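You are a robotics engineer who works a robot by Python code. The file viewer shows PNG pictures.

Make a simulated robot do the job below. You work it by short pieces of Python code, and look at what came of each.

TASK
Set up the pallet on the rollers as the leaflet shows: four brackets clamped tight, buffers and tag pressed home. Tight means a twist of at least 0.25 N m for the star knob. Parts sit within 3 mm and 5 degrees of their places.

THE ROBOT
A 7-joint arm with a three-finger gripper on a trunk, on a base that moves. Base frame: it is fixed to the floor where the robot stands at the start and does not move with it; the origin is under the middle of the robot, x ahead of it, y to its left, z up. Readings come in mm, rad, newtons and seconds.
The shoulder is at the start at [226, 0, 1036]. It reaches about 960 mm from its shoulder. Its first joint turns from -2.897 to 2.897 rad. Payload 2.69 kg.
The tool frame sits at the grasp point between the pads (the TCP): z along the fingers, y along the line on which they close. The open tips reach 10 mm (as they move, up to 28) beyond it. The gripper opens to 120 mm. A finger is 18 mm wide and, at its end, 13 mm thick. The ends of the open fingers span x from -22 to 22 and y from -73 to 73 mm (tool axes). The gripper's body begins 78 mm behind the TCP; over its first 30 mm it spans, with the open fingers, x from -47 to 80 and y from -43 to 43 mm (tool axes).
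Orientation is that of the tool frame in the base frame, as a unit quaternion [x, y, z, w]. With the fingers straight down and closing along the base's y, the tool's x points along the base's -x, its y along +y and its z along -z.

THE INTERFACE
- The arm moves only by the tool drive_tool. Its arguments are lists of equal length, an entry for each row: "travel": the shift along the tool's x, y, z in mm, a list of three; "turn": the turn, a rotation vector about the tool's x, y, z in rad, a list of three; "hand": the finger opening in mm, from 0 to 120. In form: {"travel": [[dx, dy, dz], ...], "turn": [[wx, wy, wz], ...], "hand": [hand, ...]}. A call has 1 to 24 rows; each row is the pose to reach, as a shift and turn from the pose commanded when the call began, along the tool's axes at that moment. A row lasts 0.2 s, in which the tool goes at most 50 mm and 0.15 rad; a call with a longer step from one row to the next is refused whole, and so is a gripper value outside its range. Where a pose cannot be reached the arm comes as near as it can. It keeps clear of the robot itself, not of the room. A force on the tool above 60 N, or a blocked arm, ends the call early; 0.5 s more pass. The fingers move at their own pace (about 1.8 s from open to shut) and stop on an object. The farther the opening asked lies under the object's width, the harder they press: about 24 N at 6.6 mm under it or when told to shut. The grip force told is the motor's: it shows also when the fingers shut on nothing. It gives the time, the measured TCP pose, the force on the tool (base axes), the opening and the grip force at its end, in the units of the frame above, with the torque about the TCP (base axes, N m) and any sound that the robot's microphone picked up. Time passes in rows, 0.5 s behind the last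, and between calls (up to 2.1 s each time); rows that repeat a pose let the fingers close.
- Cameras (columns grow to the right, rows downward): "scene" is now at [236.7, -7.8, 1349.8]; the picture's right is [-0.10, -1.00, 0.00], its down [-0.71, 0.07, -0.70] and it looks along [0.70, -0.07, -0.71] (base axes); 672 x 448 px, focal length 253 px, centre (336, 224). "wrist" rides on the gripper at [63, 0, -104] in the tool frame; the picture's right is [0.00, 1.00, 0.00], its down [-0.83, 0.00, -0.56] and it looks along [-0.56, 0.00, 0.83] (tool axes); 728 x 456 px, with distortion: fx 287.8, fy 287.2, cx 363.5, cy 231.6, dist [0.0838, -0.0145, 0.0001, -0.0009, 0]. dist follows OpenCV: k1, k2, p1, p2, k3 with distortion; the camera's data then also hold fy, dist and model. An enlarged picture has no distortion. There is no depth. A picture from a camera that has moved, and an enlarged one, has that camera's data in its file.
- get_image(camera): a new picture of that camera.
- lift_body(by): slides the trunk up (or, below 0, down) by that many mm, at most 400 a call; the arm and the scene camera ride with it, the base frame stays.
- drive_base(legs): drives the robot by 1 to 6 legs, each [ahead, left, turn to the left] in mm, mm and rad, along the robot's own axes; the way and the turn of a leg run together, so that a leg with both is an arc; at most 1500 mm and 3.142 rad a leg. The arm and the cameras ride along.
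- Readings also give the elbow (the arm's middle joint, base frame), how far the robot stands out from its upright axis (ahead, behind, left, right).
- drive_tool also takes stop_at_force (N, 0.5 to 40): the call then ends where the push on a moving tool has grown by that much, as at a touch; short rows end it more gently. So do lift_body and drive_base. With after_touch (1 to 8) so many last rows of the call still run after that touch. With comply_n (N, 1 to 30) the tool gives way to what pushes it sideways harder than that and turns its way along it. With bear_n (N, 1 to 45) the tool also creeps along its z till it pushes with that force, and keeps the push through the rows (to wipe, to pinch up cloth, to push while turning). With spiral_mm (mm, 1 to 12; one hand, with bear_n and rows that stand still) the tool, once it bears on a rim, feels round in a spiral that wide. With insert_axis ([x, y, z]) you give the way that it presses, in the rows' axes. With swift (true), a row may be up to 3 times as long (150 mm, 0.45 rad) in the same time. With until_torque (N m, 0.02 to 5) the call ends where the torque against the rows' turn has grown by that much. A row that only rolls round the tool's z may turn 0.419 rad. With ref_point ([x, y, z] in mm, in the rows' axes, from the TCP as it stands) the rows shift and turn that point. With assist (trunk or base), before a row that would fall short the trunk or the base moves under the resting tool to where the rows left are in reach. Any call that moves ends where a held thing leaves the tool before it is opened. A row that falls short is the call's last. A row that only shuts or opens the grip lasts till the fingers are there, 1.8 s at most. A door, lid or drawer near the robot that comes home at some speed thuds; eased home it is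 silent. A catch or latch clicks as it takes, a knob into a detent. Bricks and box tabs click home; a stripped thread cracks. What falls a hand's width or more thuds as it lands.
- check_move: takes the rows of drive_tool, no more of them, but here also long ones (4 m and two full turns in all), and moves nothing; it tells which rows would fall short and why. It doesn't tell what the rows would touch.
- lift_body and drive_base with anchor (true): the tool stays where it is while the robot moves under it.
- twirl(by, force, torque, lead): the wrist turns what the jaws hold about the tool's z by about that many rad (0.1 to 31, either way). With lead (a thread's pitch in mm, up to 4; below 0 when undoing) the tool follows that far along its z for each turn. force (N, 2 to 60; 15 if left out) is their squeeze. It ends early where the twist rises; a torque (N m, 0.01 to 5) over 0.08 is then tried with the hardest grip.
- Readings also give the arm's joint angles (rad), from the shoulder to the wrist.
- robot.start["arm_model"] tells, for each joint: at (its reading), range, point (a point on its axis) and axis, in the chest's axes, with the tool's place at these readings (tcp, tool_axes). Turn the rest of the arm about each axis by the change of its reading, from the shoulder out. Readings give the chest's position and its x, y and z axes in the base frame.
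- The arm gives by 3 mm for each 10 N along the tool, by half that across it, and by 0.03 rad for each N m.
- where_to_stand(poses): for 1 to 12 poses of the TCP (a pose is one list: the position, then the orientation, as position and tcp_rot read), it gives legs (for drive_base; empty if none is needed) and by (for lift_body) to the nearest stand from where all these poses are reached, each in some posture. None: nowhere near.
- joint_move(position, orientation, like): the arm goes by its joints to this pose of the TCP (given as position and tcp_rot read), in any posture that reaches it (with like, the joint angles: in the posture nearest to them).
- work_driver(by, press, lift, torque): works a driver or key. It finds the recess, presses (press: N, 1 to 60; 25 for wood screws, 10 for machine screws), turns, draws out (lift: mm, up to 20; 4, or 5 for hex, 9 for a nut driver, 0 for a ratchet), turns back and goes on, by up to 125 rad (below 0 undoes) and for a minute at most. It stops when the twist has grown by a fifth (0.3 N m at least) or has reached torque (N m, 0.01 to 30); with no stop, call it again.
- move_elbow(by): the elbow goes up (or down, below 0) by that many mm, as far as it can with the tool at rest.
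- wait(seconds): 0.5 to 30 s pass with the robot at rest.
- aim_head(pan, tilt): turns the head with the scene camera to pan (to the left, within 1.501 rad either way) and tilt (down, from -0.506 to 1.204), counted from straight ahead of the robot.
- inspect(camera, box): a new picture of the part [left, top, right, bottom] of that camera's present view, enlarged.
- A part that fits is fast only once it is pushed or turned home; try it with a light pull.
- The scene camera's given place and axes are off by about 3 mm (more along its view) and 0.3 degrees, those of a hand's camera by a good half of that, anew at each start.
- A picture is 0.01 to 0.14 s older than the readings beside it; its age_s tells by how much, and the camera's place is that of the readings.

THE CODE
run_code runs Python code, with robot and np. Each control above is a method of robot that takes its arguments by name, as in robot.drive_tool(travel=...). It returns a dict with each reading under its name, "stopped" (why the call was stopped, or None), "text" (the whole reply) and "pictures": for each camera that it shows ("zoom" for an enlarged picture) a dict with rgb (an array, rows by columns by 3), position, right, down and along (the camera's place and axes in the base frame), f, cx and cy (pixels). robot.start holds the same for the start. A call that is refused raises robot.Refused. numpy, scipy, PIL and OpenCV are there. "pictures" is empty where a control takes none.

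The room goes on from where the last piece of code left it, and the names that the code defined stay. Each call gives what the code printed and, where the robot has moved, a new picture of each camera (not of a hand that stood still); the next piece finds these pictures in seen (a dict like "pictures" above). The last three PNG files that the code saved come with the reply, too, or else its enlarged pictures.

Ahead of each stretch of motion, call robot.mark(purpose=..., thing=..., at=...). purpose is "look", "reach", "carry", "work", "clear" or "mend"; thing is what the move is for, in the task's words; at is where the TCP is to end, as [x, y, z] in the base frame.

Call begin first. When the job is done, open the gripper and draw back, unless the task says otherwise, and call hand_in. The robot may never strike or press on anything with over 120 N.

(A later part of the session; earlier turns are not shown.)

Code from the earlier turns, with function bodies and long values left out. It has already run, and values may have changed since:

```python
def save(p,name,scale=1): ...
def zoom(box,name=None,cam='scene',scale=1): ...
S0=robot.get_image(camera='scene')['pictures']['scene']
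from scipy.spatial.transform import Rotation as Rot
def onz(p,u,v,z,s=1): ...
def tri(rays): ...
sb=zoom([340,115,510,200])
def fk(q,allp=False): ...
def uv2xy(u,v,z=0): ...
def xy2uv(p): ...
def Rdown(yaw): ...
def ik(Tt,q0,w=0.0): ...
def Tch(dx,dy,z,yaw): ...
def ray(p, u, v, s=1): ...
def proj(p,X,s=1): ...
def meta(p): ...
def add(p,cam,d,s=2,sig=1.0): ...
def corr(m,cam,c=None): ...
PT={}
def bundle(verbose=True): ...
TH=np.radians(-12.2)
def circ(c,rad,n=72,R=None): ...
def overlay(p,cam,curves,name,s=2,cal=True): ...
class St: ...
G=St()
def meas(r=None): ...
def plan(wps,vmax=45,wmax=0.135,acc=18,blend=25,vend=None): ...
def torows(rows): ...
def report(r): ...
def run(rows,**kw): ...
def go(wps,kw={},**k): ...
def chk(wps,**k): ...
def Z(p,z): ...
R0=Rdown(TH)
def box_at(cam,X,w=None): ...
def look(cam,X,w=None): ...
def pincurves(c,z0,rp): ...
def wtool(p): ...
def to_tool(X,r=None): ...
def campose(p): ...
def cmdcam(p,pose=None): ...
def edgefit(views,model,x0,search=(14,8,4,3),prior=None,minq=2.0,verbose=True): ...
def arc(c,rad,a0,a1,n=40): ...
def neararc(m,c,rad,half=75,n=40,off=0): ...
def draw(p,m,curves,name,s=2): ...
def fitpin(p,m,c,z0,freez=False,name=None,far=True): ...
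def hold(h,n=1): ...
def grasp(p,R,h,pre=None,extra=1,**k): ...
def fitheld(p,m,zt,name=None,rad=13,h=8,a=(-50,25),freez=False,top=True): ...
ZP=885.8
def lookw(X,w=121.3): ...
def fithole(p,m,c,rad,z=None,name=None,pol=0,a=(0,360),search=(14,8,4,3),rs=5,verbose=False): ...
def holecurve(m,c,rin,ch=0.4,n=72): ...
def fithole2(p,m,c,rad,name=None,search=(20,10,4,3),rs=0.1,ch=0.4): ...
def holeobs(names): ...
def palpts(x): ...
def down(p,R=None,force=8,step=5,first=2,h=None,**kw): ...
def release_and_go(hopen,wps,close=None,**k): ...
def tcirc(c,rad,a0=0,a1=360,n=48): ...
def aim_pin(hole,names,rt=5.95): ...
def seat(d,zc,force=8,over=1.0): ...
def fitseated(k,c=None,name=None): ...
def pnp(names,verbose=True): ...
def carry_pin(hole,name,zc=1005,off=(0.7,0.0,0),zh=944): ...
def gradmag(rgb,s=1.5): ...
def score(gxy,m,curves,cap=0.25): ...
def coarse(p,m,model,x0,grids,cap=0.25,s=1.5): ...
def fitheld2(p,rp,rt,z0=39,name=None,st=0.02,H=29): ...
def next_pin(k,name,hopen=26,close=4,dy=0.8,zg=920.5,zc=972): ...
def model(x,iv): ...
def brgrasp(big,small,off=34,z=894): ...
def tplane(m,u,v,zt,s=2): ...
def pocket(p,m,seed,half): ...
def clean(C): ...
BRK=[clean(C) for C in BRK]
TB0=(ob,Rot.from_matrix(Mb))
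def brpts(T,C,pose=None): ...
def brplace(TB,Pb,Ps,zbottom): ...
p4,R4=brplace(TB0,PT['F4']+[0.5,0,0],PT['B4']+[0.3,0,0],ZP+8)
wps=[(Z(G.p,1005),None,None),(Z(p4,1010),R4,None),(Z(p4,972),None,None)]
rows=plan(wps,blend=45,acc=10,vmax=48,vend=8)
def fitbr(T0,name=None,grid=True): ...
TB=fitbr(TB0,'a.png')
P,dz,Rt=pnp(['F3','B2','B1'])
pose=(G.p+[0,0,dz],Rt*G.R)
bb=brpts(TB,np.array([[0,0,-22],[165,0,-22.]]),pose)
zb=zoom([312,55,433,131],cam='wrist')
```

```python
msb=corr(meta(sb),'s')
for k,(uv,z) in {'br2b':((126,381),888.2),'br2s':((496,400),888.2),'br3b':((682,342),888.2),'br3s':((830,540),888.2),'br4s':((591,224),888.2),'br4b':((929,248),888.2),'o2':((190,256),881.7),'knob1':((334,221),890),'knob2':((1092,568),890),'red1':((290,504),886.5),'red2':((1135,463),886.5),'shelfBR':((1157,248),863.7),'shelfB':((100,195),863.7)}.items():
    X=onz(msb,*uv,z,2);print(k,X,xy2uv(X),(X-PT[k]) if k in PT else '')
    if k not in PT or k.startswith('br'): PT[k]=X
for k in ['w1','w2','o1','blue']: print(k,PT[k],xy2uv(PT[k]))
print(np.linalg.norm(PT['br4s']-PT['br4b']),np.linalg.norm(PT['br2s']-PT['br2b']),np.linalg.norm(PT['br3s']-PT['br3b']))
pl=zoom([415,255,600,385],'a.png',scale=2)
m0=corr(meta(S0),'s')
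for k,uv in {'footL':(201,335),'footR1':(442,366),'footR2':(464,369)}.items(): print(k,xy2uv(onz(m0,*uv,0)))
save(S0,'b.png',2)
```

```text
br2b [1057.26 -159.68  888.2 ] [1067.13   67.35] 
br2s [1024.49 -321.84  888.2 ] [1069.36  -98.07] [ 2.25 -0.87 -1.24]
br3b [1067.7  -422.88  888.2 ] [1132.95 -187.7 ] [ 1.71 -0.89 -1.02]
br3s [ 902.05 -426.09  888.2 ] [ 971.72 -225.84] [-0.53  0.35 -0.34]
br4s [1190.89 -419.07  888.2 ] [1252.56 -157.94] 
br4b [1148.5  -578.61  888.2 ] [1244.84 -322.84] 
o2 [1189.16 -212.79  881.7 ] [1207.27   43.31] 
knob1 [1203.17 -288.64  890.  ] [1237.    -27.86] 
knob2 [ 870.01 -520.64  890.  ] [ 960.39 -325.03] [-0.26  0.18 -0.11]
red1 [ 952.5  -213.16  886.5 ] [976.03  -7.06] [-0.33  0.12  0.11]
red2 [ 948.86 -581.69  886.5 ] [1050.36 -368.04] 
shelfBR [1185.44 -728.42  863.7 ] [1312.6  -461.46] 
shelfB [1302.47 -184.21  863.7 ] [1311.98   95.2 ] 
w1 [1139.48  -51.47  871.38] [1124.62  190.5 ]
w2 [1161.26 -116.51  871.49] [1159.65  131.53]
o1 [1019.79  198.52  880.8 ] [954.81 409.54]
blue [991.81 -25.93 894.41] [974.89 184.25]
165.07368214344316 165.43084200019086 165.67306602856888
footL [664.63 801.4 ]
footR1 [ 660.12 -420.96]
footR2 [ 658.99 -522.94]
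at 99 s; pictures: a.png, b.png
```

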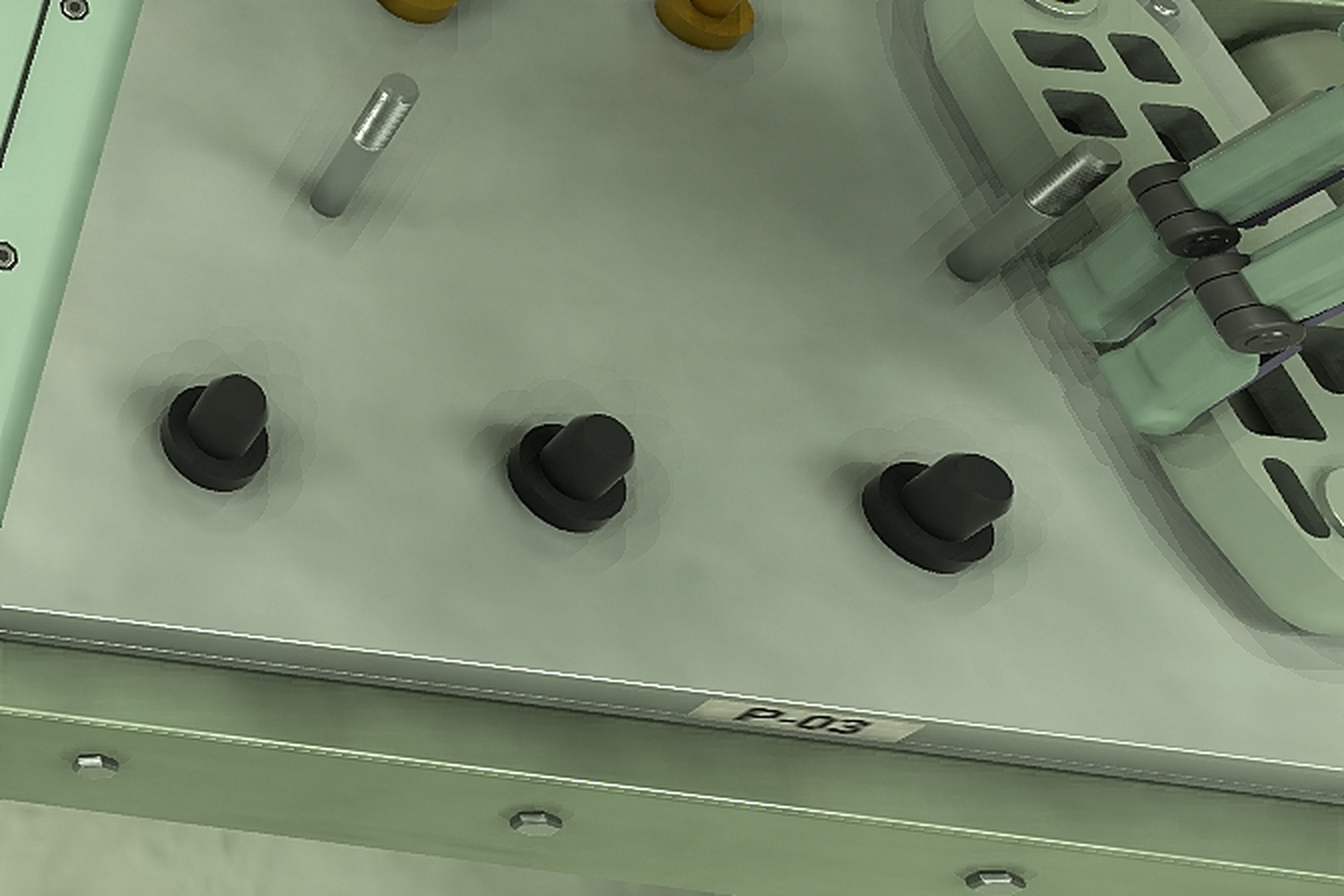

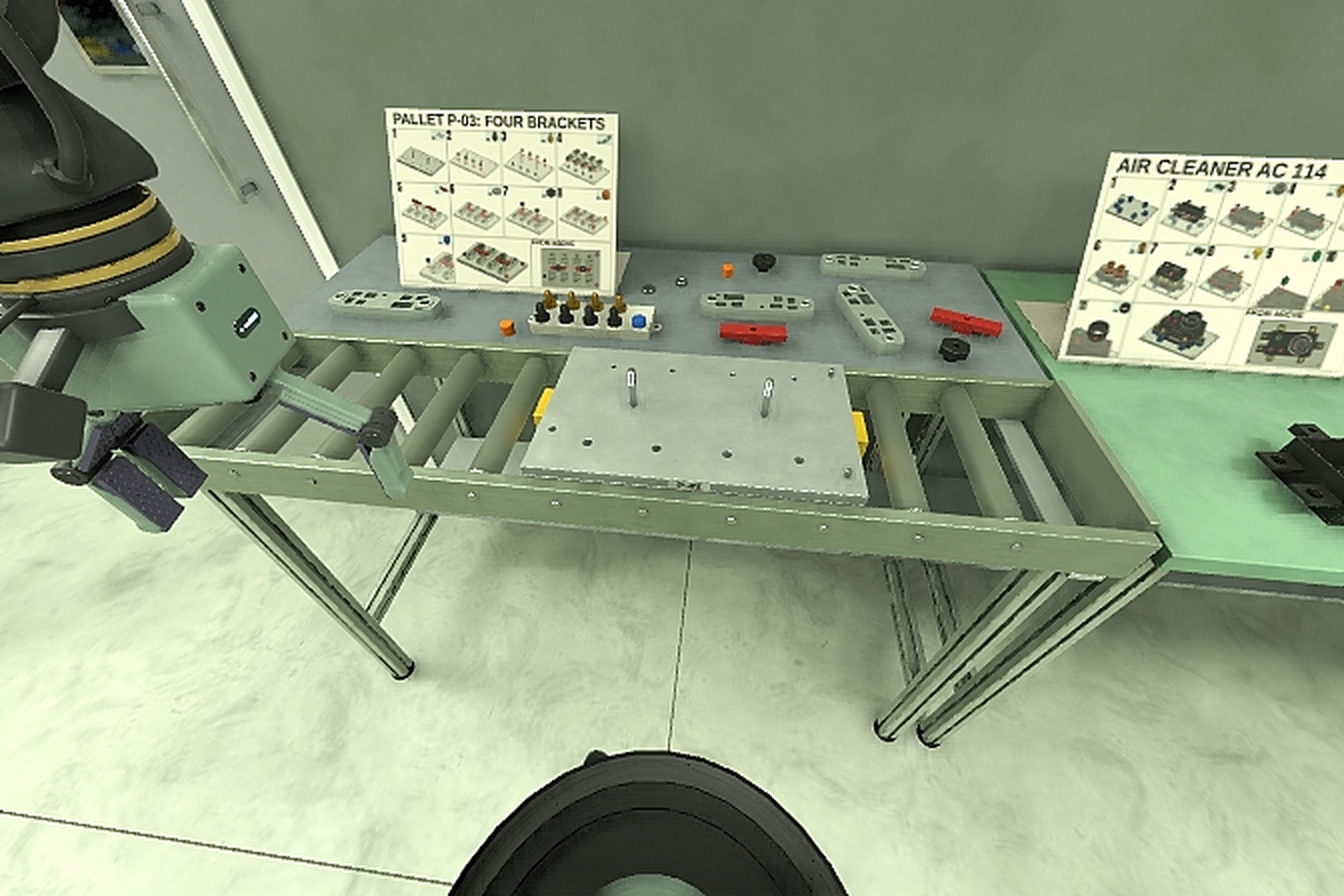

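```python
wz=zoom([60,200,260,320],'a.png',scale=2)
wr=zoom([560,150,672,330],'b.png',scale=2)
ws=zoom([500,120,672,235],'c.png',scale=2)
```

```text
at 99 s; pictures: a.png, b.png, c.png
```

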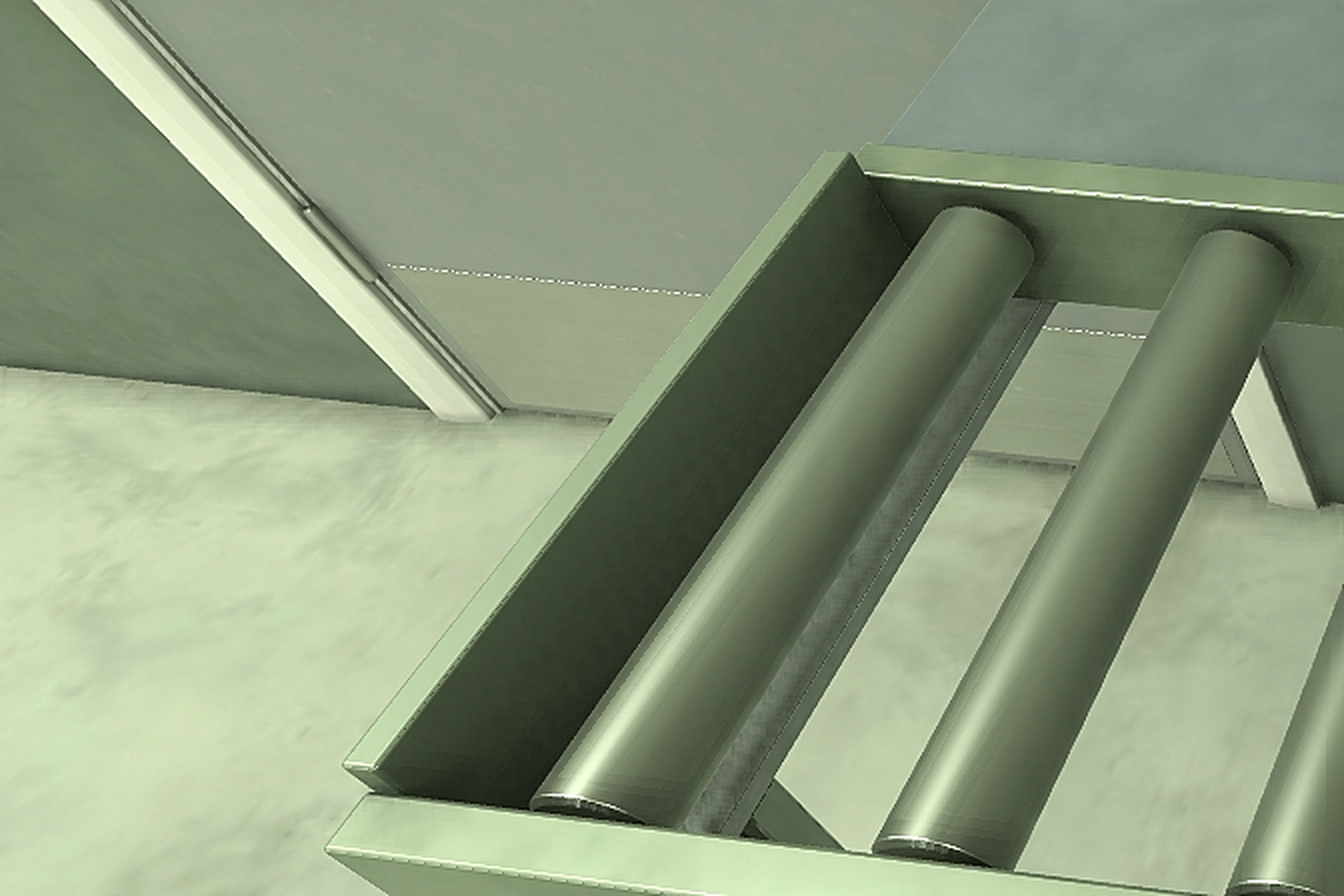

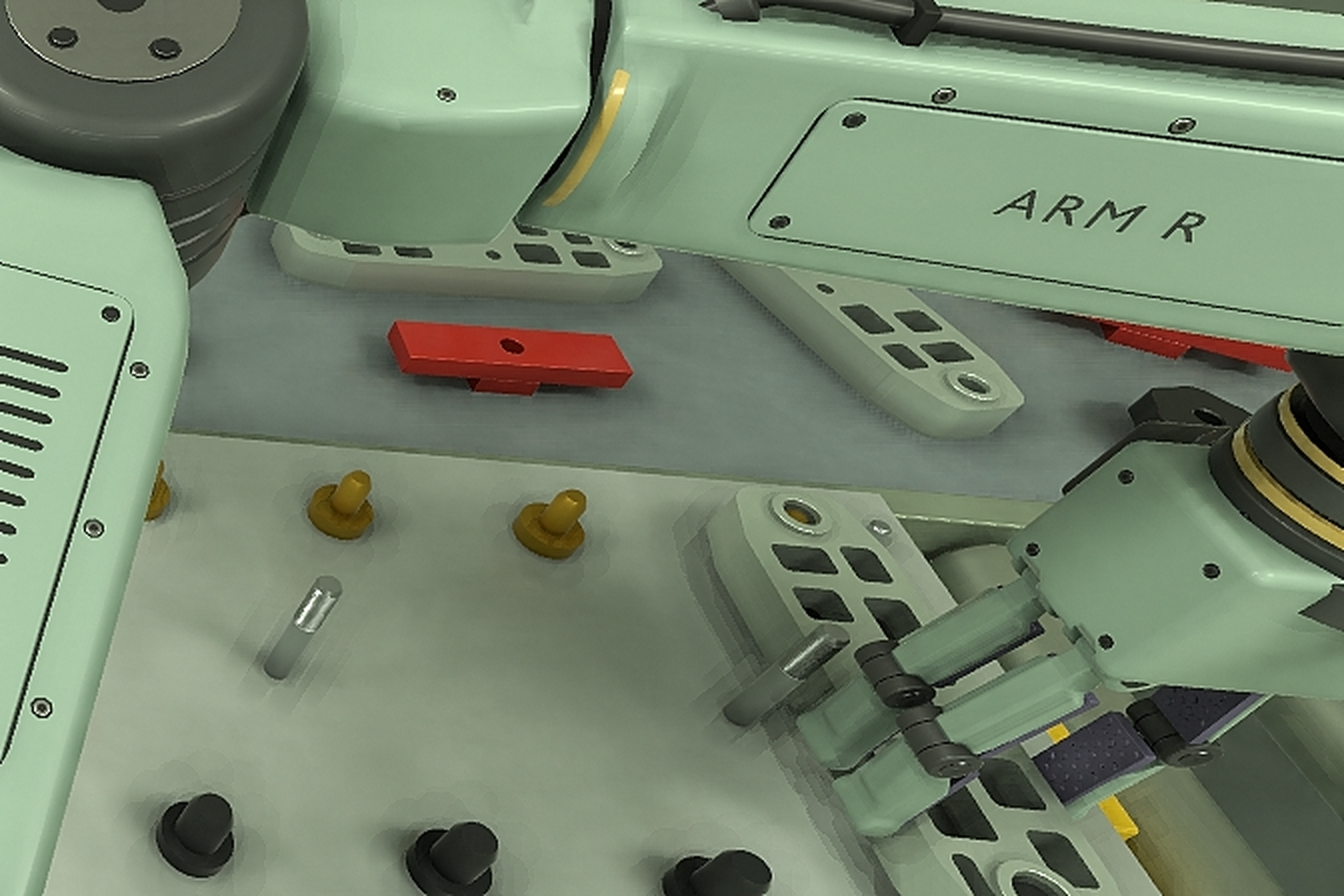

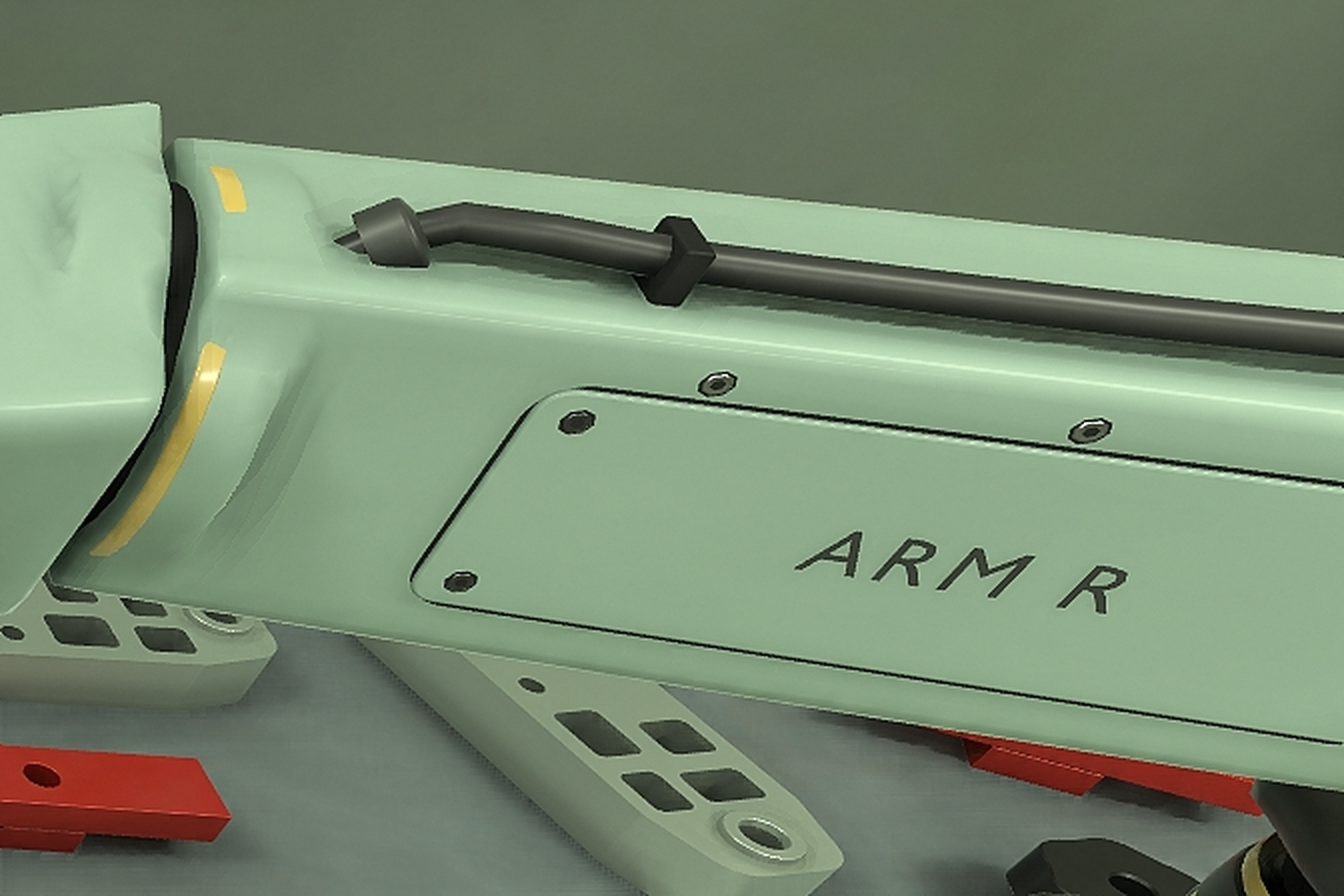

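```python
m=corr(meta(wz),'s')
for uv in [(10,367),(420,408),(1335,506)]: print(xy2uv(onz(m,*uv,0,2)))
print('rail',[xy2uv(onz(m,*uv,863.7,2)) for uv in [(326,850),(368,793),(872,143)]])
far={'br4':(1247,-274),'knob1':(1237,-28),'o2':(1207,43),'w1':(1125,190),'w2':(1160,131)}
near={'S2':(765,-22),'pl3':(733,24),'dB':(863,-121)}
for su,sv in [(570,-200),(575,-190),(580,-200),(585,-210),(580,-220)]:
    print(su,sv,{k:round(np.hypot(a-su,b-sv)) for k,(a,b) in {**far,**near}.items()},'leg',round(np.hypot(660-(su-226),-421-sv)))
```

```text
[1323.52 2368.5 ]
[1324.65 1916.82]
[1319.86  972.96]
rail [array([616.92, 839.93]), array([634.34, 840.44]), array([918.53, 838.41])]
570 -200 {'br4': 681, 'knob1': 689, 'o2': 682, 'w1': 678, 'w2': 677, 'S2': 264, 'pl3': 277, 'dB': 303} leg 386
575 -190 {'br4': 677, 'knob1': 682, 'o2': 674, 'w1': 669, 'w2': 667, 'S2': 254, 'pl3': 266, 'dB': 296} leg 387
580 -200 {'br4': 671, 'knob1': 679, 'o2': 672, 'w1': 670, 'w2': 668, 'S2': 257, 'pl3': 271, 'dB': 294} leg 377
585 -210 {'br4': 665, 'knob1': 677, 'o2': 671, 'w1': 672, 'w2': 669, 'S2': 260, 'pl3': 277, 'dB': 292} leg 368
580 -220 {'br4': 669, 'knob1': 684, 'o2': 680, 'w1': 682, 'w2': 678, 'S2': 271, 'pl3': 288, 'dB': 300} leg 366
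at 99 s; pictures: none, as the robot has not moved
```

```python
t3,yaw3=brgrasp(PT['br3b'],PT['br3s']);Rg3=Rdown(yaw3);print(t3,np.degrees(yaw3),xy2uv(t3))
Rmid=Rdown(np.radians(-95))
wp=uv2xy(860,-120,1010)
wps=[(Z(G.p,995),None,None),((Z(G.p,1010)+wp)/2,Rmid,72),(wp,Rg3,76)]
h0=G.h;G.h=68;rows=plan(wps,blend=20,acc=30,vmax=48,wmax=0.149);G.h=h0;print(len(rows))
rows=hold(68)+rows
print(robot.check_move(**torows(rows[:24]))['text'])
```

```text
[1018.87 -423.82  894.  ] -178.888722685023 [1085.42 -198.94]
22
every row is in reach
at 99 s; pictures: scene, wrist
```

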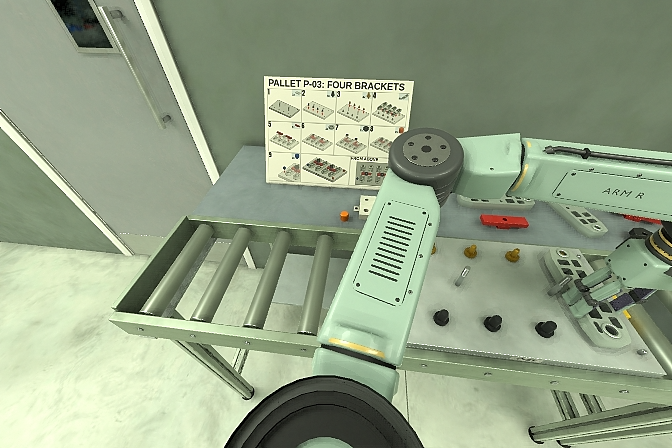

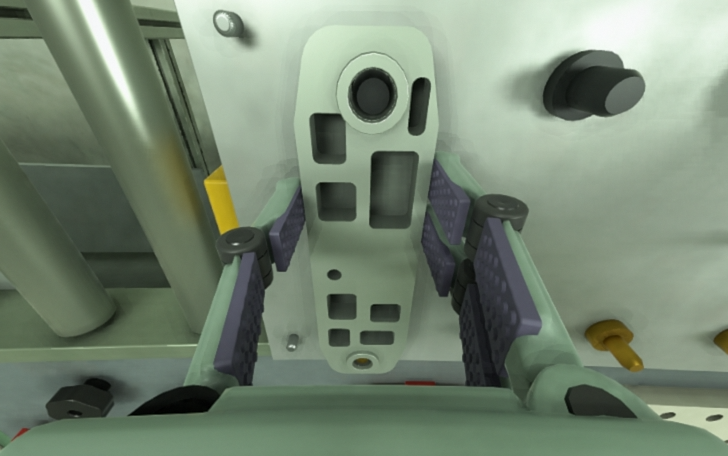

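```python
robot.mark(purpose='clear',thing='first bracket',at=list(wp))
r=run(rows)
```

```text
t 104.7 pos [ 815.4 -300.6 1008.8] err [ 0.18 -1.57 -1.2 ] rerr(mrad) [ 1.98  2.02 -1.4 ] F [0.3, -0.3, -0.3] T [-0.02, 0.03, 0.04] w 75.6 gf 0.1 stop None
    joint angles: [0.644, 1.819, 1.368, 0.864, -1.634, -1.883, 1.583] | joints allow a turn about the tool's z of: [1.396, -4.538]
at 105 s; pictures: scene, wrist
```

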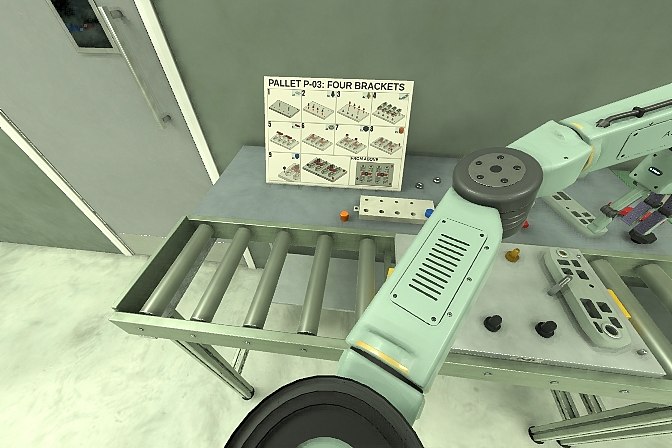

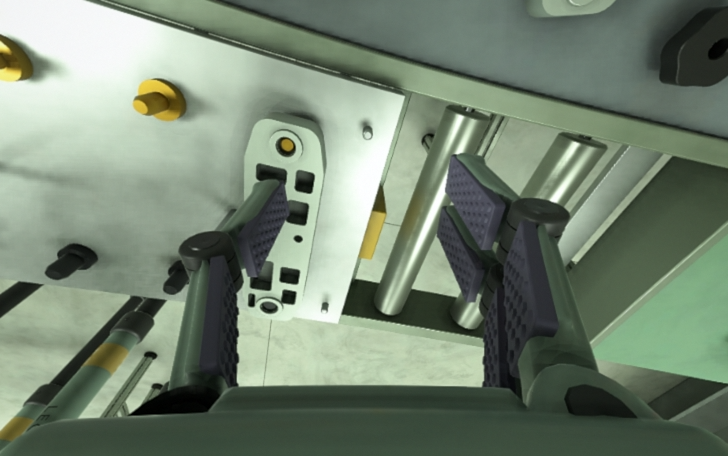

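```python
zr=zoom([0,260,240,440],'a.png',cam='wrist',scale=2)
m=cmdcam(zr)
for nm,X in {'base0':[284,277,0],'base300':[284,277,300],'base600':[284,277,600],'base850':[284,277,850],'chest600':[411,277,600],'chest850':[411,277,850],'sh850':[510,277,850],'sh950':[510,277,950],'front0':[590,277,0],'front300':[590,277,300]}.items(): print(nm,proj(m,X,2))
```

```text
base0 [[1174.79 -297.  ]]
base300 [[998.4  -87.87]]
base600 [[705.18 259.76]]
base850 [[255.96 792.34]]
chest600 [[591.6   67.35]]
chest850 [[ 26.52 594.26]]
sh850 [[-205.31  394.11]]
sh950 [[-719.8   771.34]]
front0 [[1075.35 -676.09]]
front300 [[ 833.52 -538.03]]
at 105 s; pictures: a.png
```

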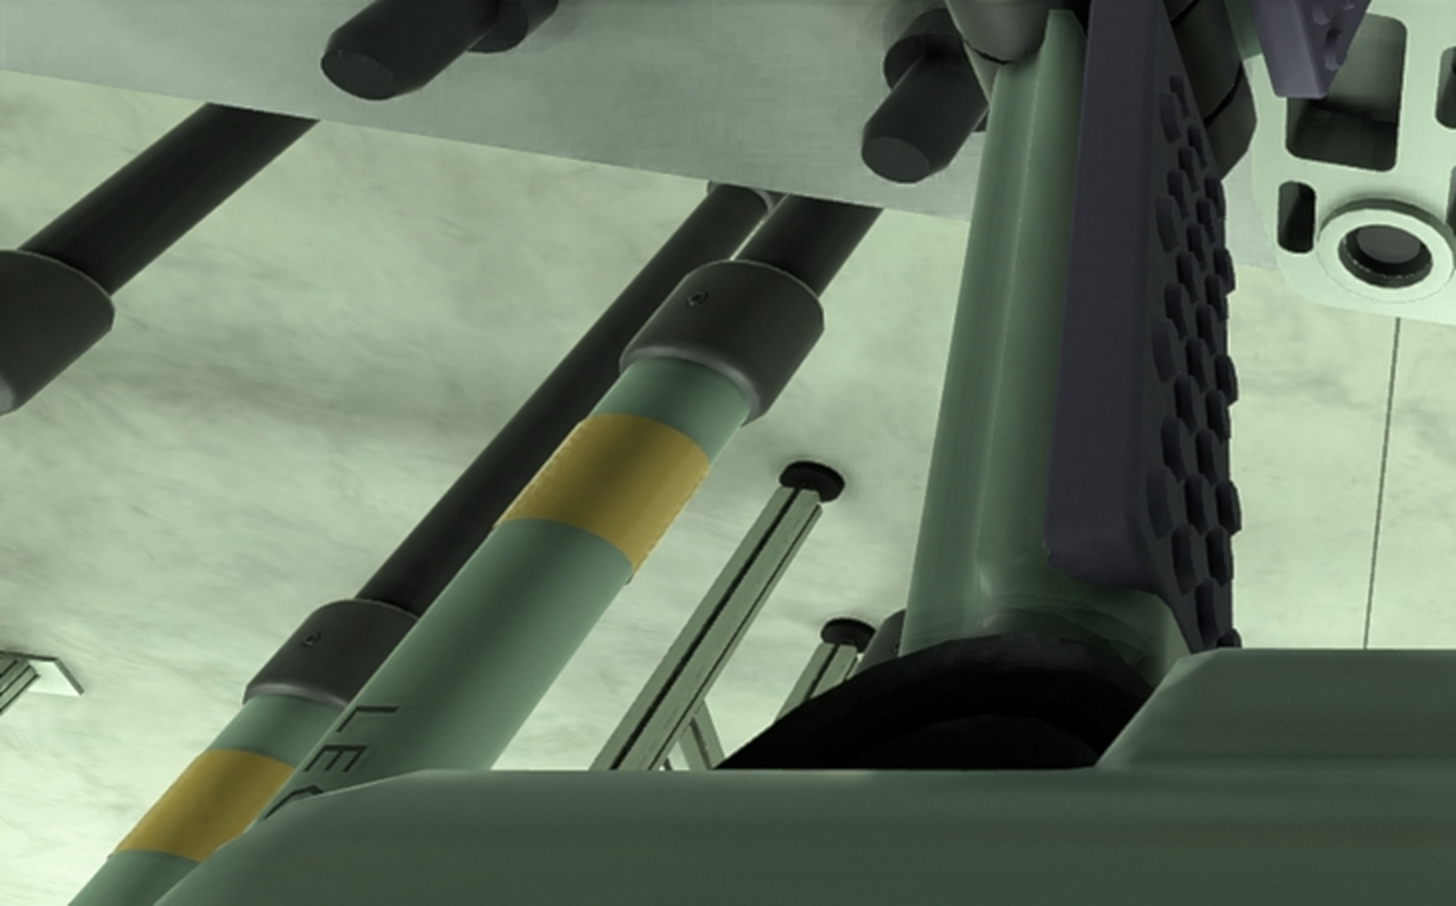

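```python
def az(uv): 
    o,d=ray(m,*uv,2);return o,d,np.degrees(np.arctan2(d[1],d[0]))
L={'A':[(262,112),(65,272)],'B':[(835,200),(780,270),(580,535),(400,740)],'C':[(745,190),(390,600),(250,770),(130,890)],'D':[(890,640)],'Bedges':[(497,525),(632,575)],'Cedges':[(205,752),(290,770)]}
for k,uvs in L.items(): print(k,[round(az(uv)[2],2) for uv in uvs],[round(np.degrees(np.arcsin(az(uv)[1][2])),1) for uv in uvs])
o=m['position'];print(o)
for a in [150,180,200,220,240,260]:
    print(a,{(sx,sy):round(np.degrees(np.arctan2(277+sy*a-o[1],284+sx*a-o[0])),1) for sx in (1,-1) for sy in (1,-1)})
```

```text
A [np.float64(124.03), np.float64(124.19)] [np.float64(-30.0), np.float64(-25.3)]
B [np.float64(138.12), np.float64(138.12), np.float64(138.29), np.float64(137.9)] [np.float64(-34.9), np.float64(-32.5), np.float64(-24.7), np.float64(-19.5)]
C [np.float64(135.54), np.float64(135.48), np.float64(135.59), np.float64(135.3)] [np.float64(-34.0), np.float64(-22.1), np.float64(-18.2), np.float64(-15.6)]
D [np.float64(147.56)] [np.float64(-24.8)]
Bedges [np.float64(136.35), np.float64(140.13)] [np.float64(-24.3), np.float64(-24.3)]
Cedges [np.float64(134.53), np.float64(136.3)] [np.float64(-18.2), np.float64(-18.4)]
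[ 879.6  -297.62 1116.  ]
150 {(1, 1): np.float64(121.6), (1, -1): np.float64(136.4), (-1, 1): np.float64(135.8), (-1, -1): np.float64(150.3)}
180 {(1, 1): np.float64(118.8), (1, -1): np.float64(136.5), (-1, 1): np.float64(135.8), (-1, -1): np.float64(153.0)}
200 {(1, 1): np.float64(117.1), (1, -1): np.float64(136.6), (-1, 1): np.float64(135.8), (-1, -1): np.float64(154.8)}
220 {(1, 1): np.float64(115.3), (1, -1): np.float64(136.6), (-1, 1): np.float64(135.7), (-1, -1): np.float64(156.5)}
240 {(1, 1): np.float64(113.6), (1, -1): np.float64(136.7), (-1, 1): np.float64(135.7), (-1, -1): np.float64(158.2)}
260 {(1, 1): np.float64(111.9), (1, -1): np.float64(136.8), (-1, 1): np.float64(135.7), (-1, -1): np.float64(159.8)}
at 105 s; pictures: none, as the robot has not moved
```

```python
zb_=zoom([380,373,492,448],'a.png')
m=corr(meta(zb_),'s');print(proj(m,[284+306,277-306,0]),proj(m,[284+306,277-306,150]),proj(m,[284+216,277-216,150]))
def pose(u,v,z,yaw): return [float(x) for x in list(uv2xy(u,v,z))+list(Rdown(TH+yaw).as_quat())]
for s in [[pose(1247,-274,895,np.pi/2),pose(1237,-28,900,0),pose(1125,190,892,0),pose(765,-22,960,0),pose(733,24,925,0)],[pose(1247,-274,895,np.pi/2),pose(1050,-368,900,0)],[pose(1280,-420,895,0)]]:
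    print(robot.where_to_stand(poses=s)['text'])
```

```text
[[166.9  408.74]] [[216.71 386.79]] [[110.84 614.79]]
legs: [[75.0, -525.0, 0.0]]
by: -100.0
legs: [[150.0, -450.0, 0.0], [0.0, 0.0, -0.262]]
by: 0.0
legs: [[150.0, -450.0, 0.0], [0.0, 0.0, -0.262]]
by: 0.0
at 105 s; pictures: scene, wrist, a.png
```

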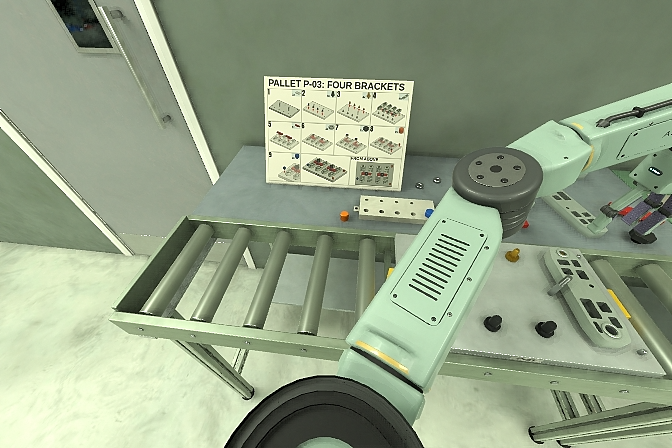

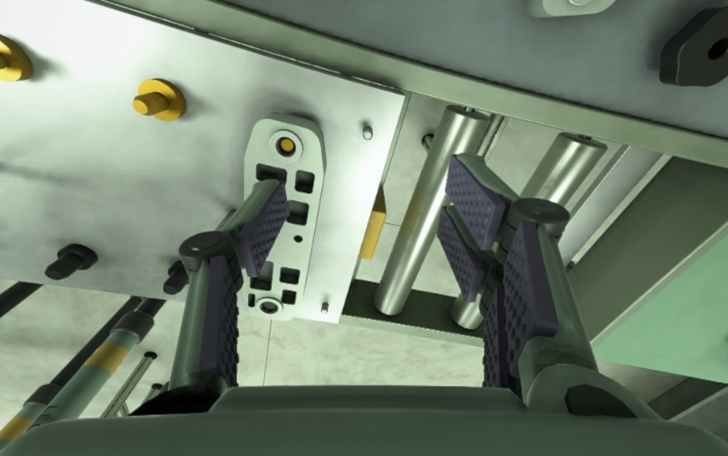

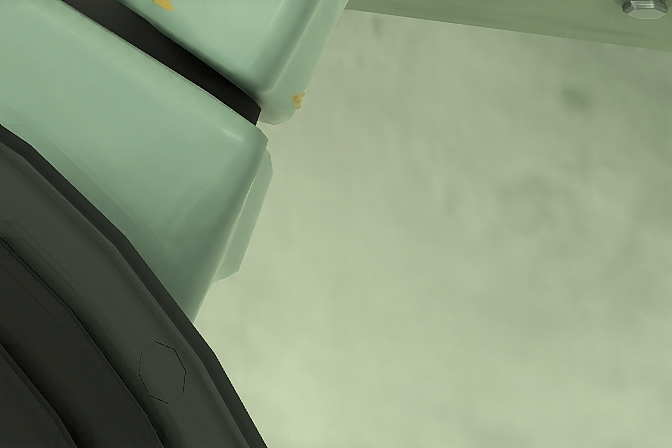

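```python
robot.mark(purpose='look',thing='pallet and the floor by the conveyor',at=list(G.p))
r=robot.aim_head(pan=0.45,tilt=0.98)
p=robot.get_image(camera='scene')['pictures']['scene']
m=corr(meta(p),'s')
sq=np.array([[284+306*a,277+306*b,100] for a,b in [(1,t) for t in np.linspace(-1,1,30)]+[(t,1) for t in np.linspace(-1,1,30)]])
draw(p,m,[circ([284,277,100],306),sq],'a.png')
```

```text
at 106 s; pictures: scene, wrist, a.png
```

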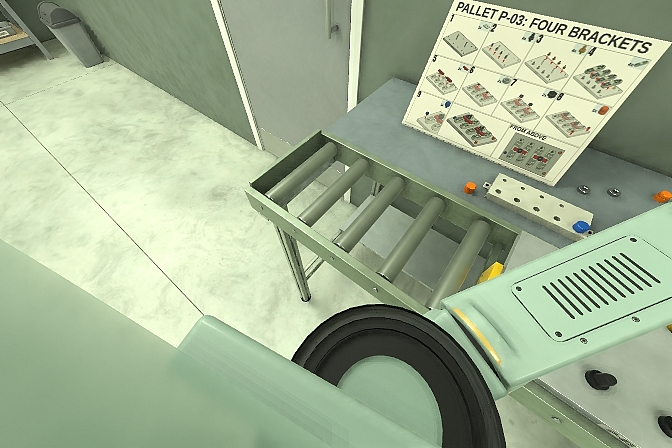

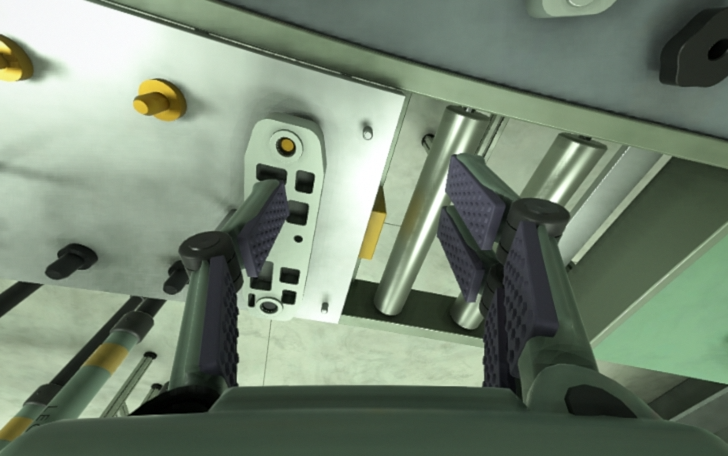

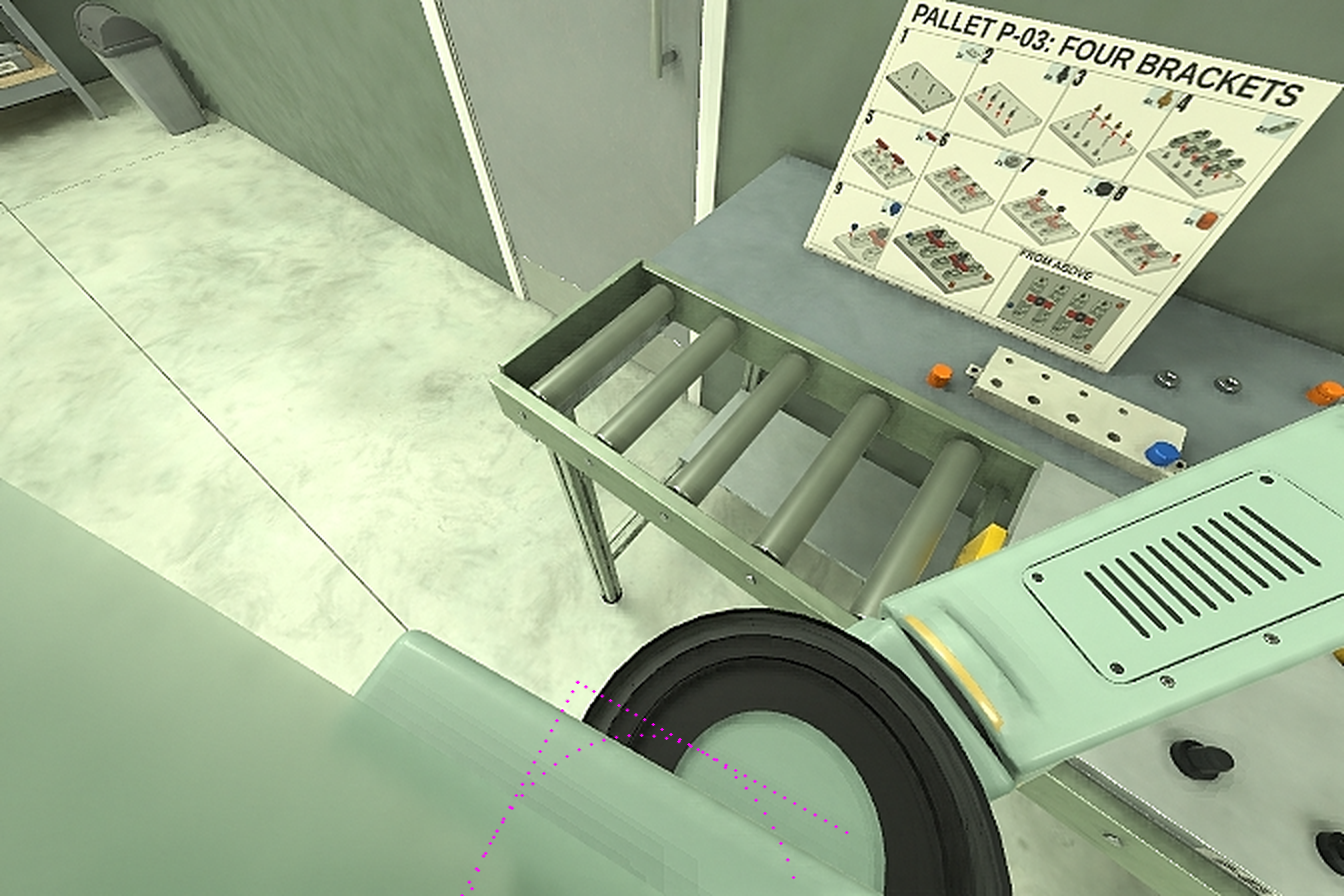

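```python
def equiv(su,sv,h,u,v,z,yaw):
    c,s=np.cos(-h),np.sin(-h);a,b=u-su,v-sv
    return np.array([511+a*c-b*s,278+a*s+b*c,z]),Rdown(yaw-h)
def chkseq(poses):
    rows=[(p,R,60) for p,R in poses]
    return robot.check_move(**torows(rows))['text']
for su,sv,h in [(578,-212,0),(578,-212,-0.2)]:
  for nm,t in {'pl3':(733,24,925,0),'pl2':(733,114,925,0),'pl1':(733,204,925,0),'S2':(765,-22,945,0),'S1':(765,158,945,0),'dB':(863,-121,915,0),'br4':(1247,-274,895,np.pi/2),'knob1':(1237,-28,900,0),'w1':(1125,190,892,0)}.items():
    mid=(np.array([1000,278,1000.]),Rdown(-1.5))
    e=equiv(su,sv,h,*t)
    print(su,sv,h,nm,chkseq([mid,(Z(e[0],1000),e[1]),e]))
```

```text
578 -212 0 pl3 would fall short: row 2, 3 (row 2: the arm would meet the robot's body; short by 7.0 mm and 0.017 rad; another posture of the arm reaches the last pose; with assist the robot looks for a place from which the rows are in reach)
578 -212 0 pl2 would fall short: row 2, 3 (row 2: the arm would meet the robot's body; short by 30.0 mm and 0.087 rad; another posture of the arm reaches the last pose; with assist the robot looks for a place from which the rows are in reach)
578 -212 0 pl1 would fall short: row 2, 3 (row 2: the arm would meet the robot's body; short by 19.0 mm and 0.052 rad; another posture of the arm reaches the last pose; with assist the robot looks for a place from which the rows are in reach)
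578 -212 0 S2 every row is in reach
578 -212 0 S1 every row is in reach
578 -212 0 dB every row is in reach
578 -212 0 br4 would fall short: row 2, 3 (row 2: joint 7 at its end (1 is at the shoulder); short by 62.0 mm and 1.03 rad; another posture of the arm reaches the last pose; with assist the robot looks for a place from which the rows are in reach)
578 -212 0 knob1 every row is in reach
578 -212 0 w1 every row is in reach
578 -212 -0.2 pl3 would fall short: row 2, 3 (row 2: joint 6, 7 at its end (1 is at the shoulder); short by 225.0 mm and 2.217 rad; another posture of the arm reaches the last pose; with assist the robot looks for a place from which the rows are in reach)
578 -212 -0.2 pl2 would fall short: row 2, 3 (row 2: joint 6, 7 at its end (1 is at the shoulder); short by 273.0 mm and 2.339 rad; another posture of the arm reaches the last pose; with assist the robot looks for a place from which the rows are in reach)
578 -212 -0.2 pl1 would fall short: row 2, 3 (row 2: joint 6, 7 at its end (1 is at the shoulder); short by 326.0 mm and 2.461 rad; another posture of the arm reaches the last pose; with assist the robot looks for a place from which the rows are in reach)
578 -212 -0.2 S2 would fall short: row 2, 3 (row 2: joint 6, 7 at its end (1 is at the shoulder); short by 193.0 mm and 2.164 rad; another posture of the arm reaches the last pose; with assist the robot looks for a place from which the rows are in reach)
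578 -212 -0.2 S1 would fall short: row 2, 3 (row 2: joint 6, 7 at its end (1 is at the shoulder); short by 291.0 mm and 2.426 rad; another posture of the arm reaches the last pose; with assist the robot looks for a place from which the rows are in reach)
578 -212 -0.2 dB would fall short: row 2, 3 (row 2: joint 6, 7 at its end (1 is at the shoulder); short by 124.0 mm and 2.094 rad; another posture of the arm reaches the last pose; with assist the robot looks for a place from which the rows are in reach)
578 -212 -0.2 br4 would fall short: row 2, 3 (row 2: joint 7 at its end (1 is at the shoulder); short by 63.0 mm and 0.977 rad; another posture of the arm reaches the last pose; with assist the robot looks for a place from which the rows are in reach)
578 -212 -0.2 knob1 would fall short: row 2, 3 (row 2: joint 6, 7 at its end (1 is at the shoulder); short by 187.0 mm and 2.566 rad; another posture of the arm reaches the last pose; with assist the robot looks for a place from which the rows are in reach)
578 -212 -0.2 w1 would fall short: row 2, 3 (row 2: joint 6, 7 at its end (1 is at the shoulder); short by 290.0 mm and 2.635 rad; another posture of the arm reaches the last pose; with assist the robot looks for a place from which the rows are in reach)
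at 106 s; pictures: scene, wrist
```

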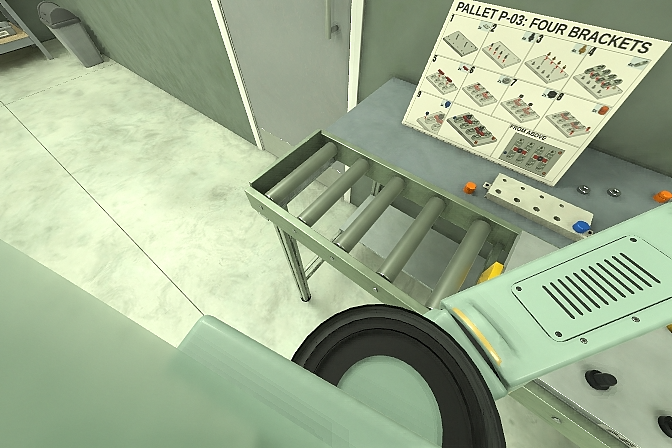

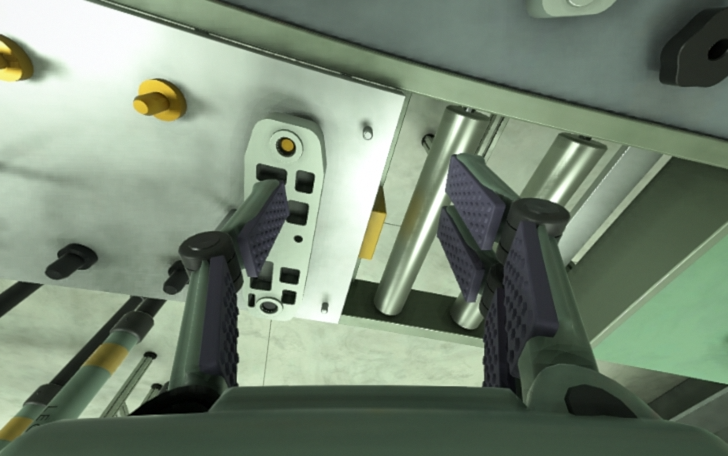

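```python
def yawof(R): 
    x=R.apply([-1,0,0]);return np.arctan2(x[1],x[0])
def chkyaw(seq):
    y0=yawof(G.R);Ri=G.R.inv()
    return robot.check_move(travel=[[float(a) for a in Ri.apply(p-G.p)] for p,y in seq],turn=[[0,0,float(-(y-y0))] for p,y in seq],hand=[60]*len(seq))['text']
su,sv,h=578,-212,np.radians(4)
for nm,t in {'pl3':(801,24,925,0),'pl2':(801,114,925,0),'pl1':(801,204,925,0),'S2':(765,-22,940,0),'S1':(765,158,940,0),'dB':(863,-121,912,0),'br4':(1250,-206,895,np.pi/2),'knob1':(1237,-28,900,0),'w1':(1125,190,892,0),'o2':(1207,43,893,0)}.items():
    e=equiv(su,sv,h,*t)[0];y=t[3]-h
    print(nm,chkyaw([(np.array([1000,278,1000.]),-1.5),(Z(e,1000 if nm[0] in 'pSd' else 950),y),(e,y)]))
```

```text
pl3 every row is in reach
pl2 every row is in reach
pl1 every row is in reach
S2 every row is in reach
S1 every row is in reach
dB every row is in reach
br4 every row is in reach
knob1 every row is in reach
w1 every row is in reach
o2 every row is in reach
at 106 s; pictures: scene, wrist
```

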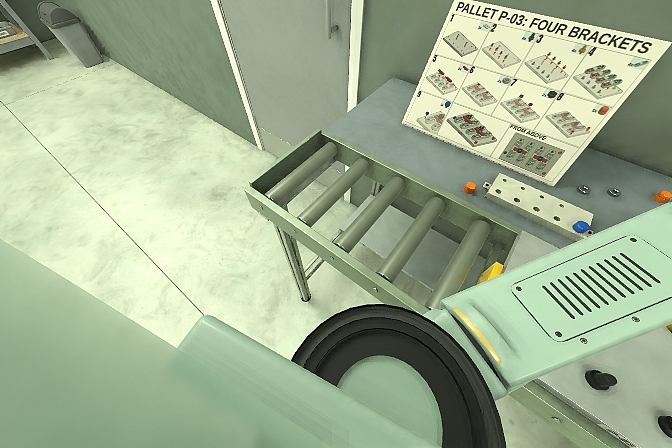

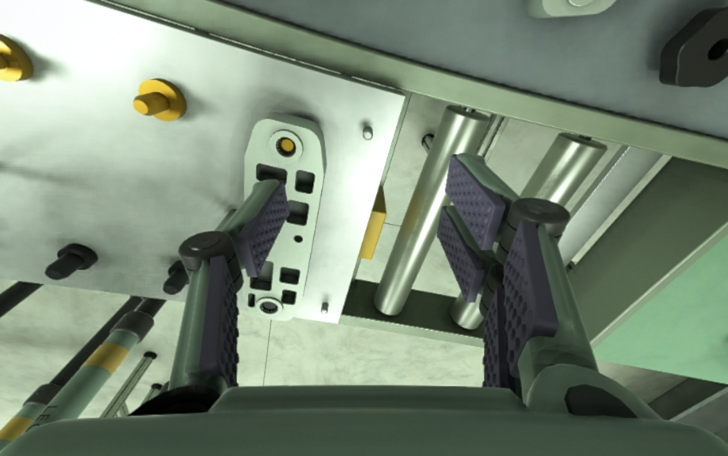

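```python
def legs_to(xy,hd,r):
    x0,y0,h0=r['robot x, y, heading'];th=hd-h0;D=np.array(xy[:2])-[x0,y0]
    rot=lambda a,v:np.array([np.cos(a)*v[0]-np.sin(a)*v[1],np.sin(a)*v[0]+np.cos(a)*v[1]])
    f=0.2
    l1=rot(-h0-th/2,D*f);l2=rot(-hd,D*(1-f))
    return [[float(l1[0]),float(l1[1]),float(th)],[float(l2[0]),float(l2[1]),0.0]]
bxy=uv2xy(su-226*np.cos(h),sv-226*np.sin(h));legs=legs_to(bxy,TH+h,G.r);print(bxy,legs)
t3,yaw3=brgrasp(PT['br3b'],PT['br3s'],off=-34)
robot.mark(purpose='reach',thing='second bracket',at=list(t3))
r=robot.drive_base(legs=legs,anchor=True);G.r=r
print(r['text'])
```

```text
[ 296.46 -297.12    0.  ] [[10.431451290309038, -114.45652218984795, -0.147116998663535], [75.25960800187133, -453.5215119136915, 0.0]]
clock: 118.5
position: [809.7, -314.7, 1009.7]
tcp_rot: [1.0, 0.004, 0.002, 0.001]
force: [-0.5, 1.2, 0.1]
torque: [0.0, 0.0, -0.04]
width: 75.6
finger_force: 0.1
joint angles: [-1.328, 1.613, 0.913, 2.299, -2.075, -2.009, 1.883]
elbow: [683.5, -21.9, 1075.0]
trunk travel left (down, up): [-616.0, -2.0]
robot x, y, heading: [292.7, -302.0, -0.161]
stands out: [599.0, 306.0, 412.0, 306.0]
chest position: [417.4, -327.0, 1038.6]
chest axes: [[0.9884, -0.1522, 0.0001], [0.1522, 0.9884, -0.0002], [0.0, 0.0002, 1.0]]
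head pan, tilt: [0.45, 0.977]
at 119 s; pictures: scene, wrist
```

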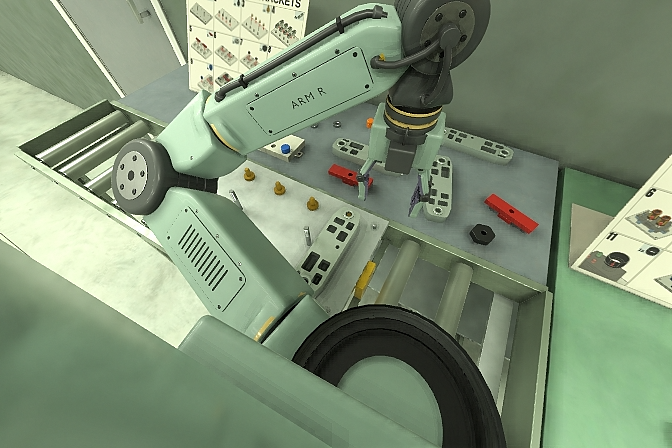

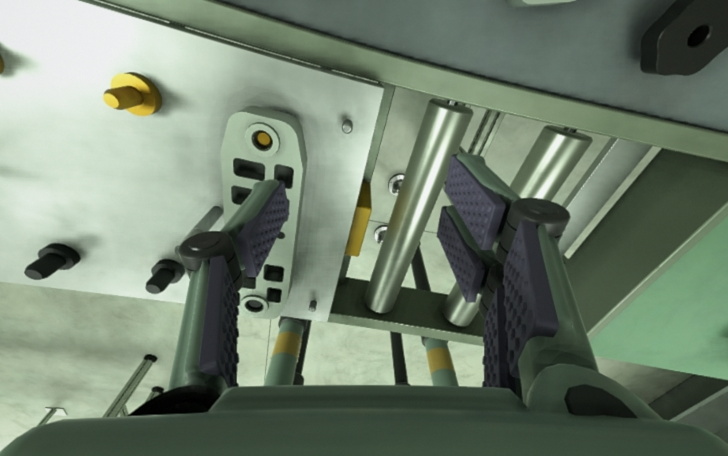

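```python
pm,Rm=meas();cp,cR=campose(seen['wrist']);print(pm,cp,np.degrees(yawof(Rm)),np.degrees(yawof(cR)),(Rm*Rdown(yawof(Rm)).inv()).as_rotvec()*1000,(cR*Rdown(yawof(cR)).inv()).as_rotvec()*1000)
G.p=(pm+cp)/2-[0.4,-0.4,0.5];G.R=Rdown(yawof(Rm)-0.002)
for k in ['B3','F2','F3']:
    x=fitseated(k,name='b.png')[2];print(k,x-Z(PT[k],ZP))
z=zoom([320,100,560,260],'a.png',scale=2)
m=corr(meta(z),'s')
draw(z,m,[circ(PT[k],r_,24) for k,r_ in [('br2b',9),('br2s',7),('br3b',9),('br3s',7),('br4b',9),('br4s',7),('knob2',5),('red1',5),('red2',5),('o2',10),('dB',4)]],'a.png')
```

```text
[ 809.7 -314.7 1009.7] [ 812.07 -314.46 1009.39] -179.54140566063532 -179.2987751123403 [-1.98 -4.01 -0.  ] [-2.85 -3.48 -0.  ]
B3 [ 1.45  0.59 -1.29]
F2 [1.29 1.58 0.56]
F3 [ 1.08  1.08 -0.15]
at 119 s; pictures: b.png, a.png
```

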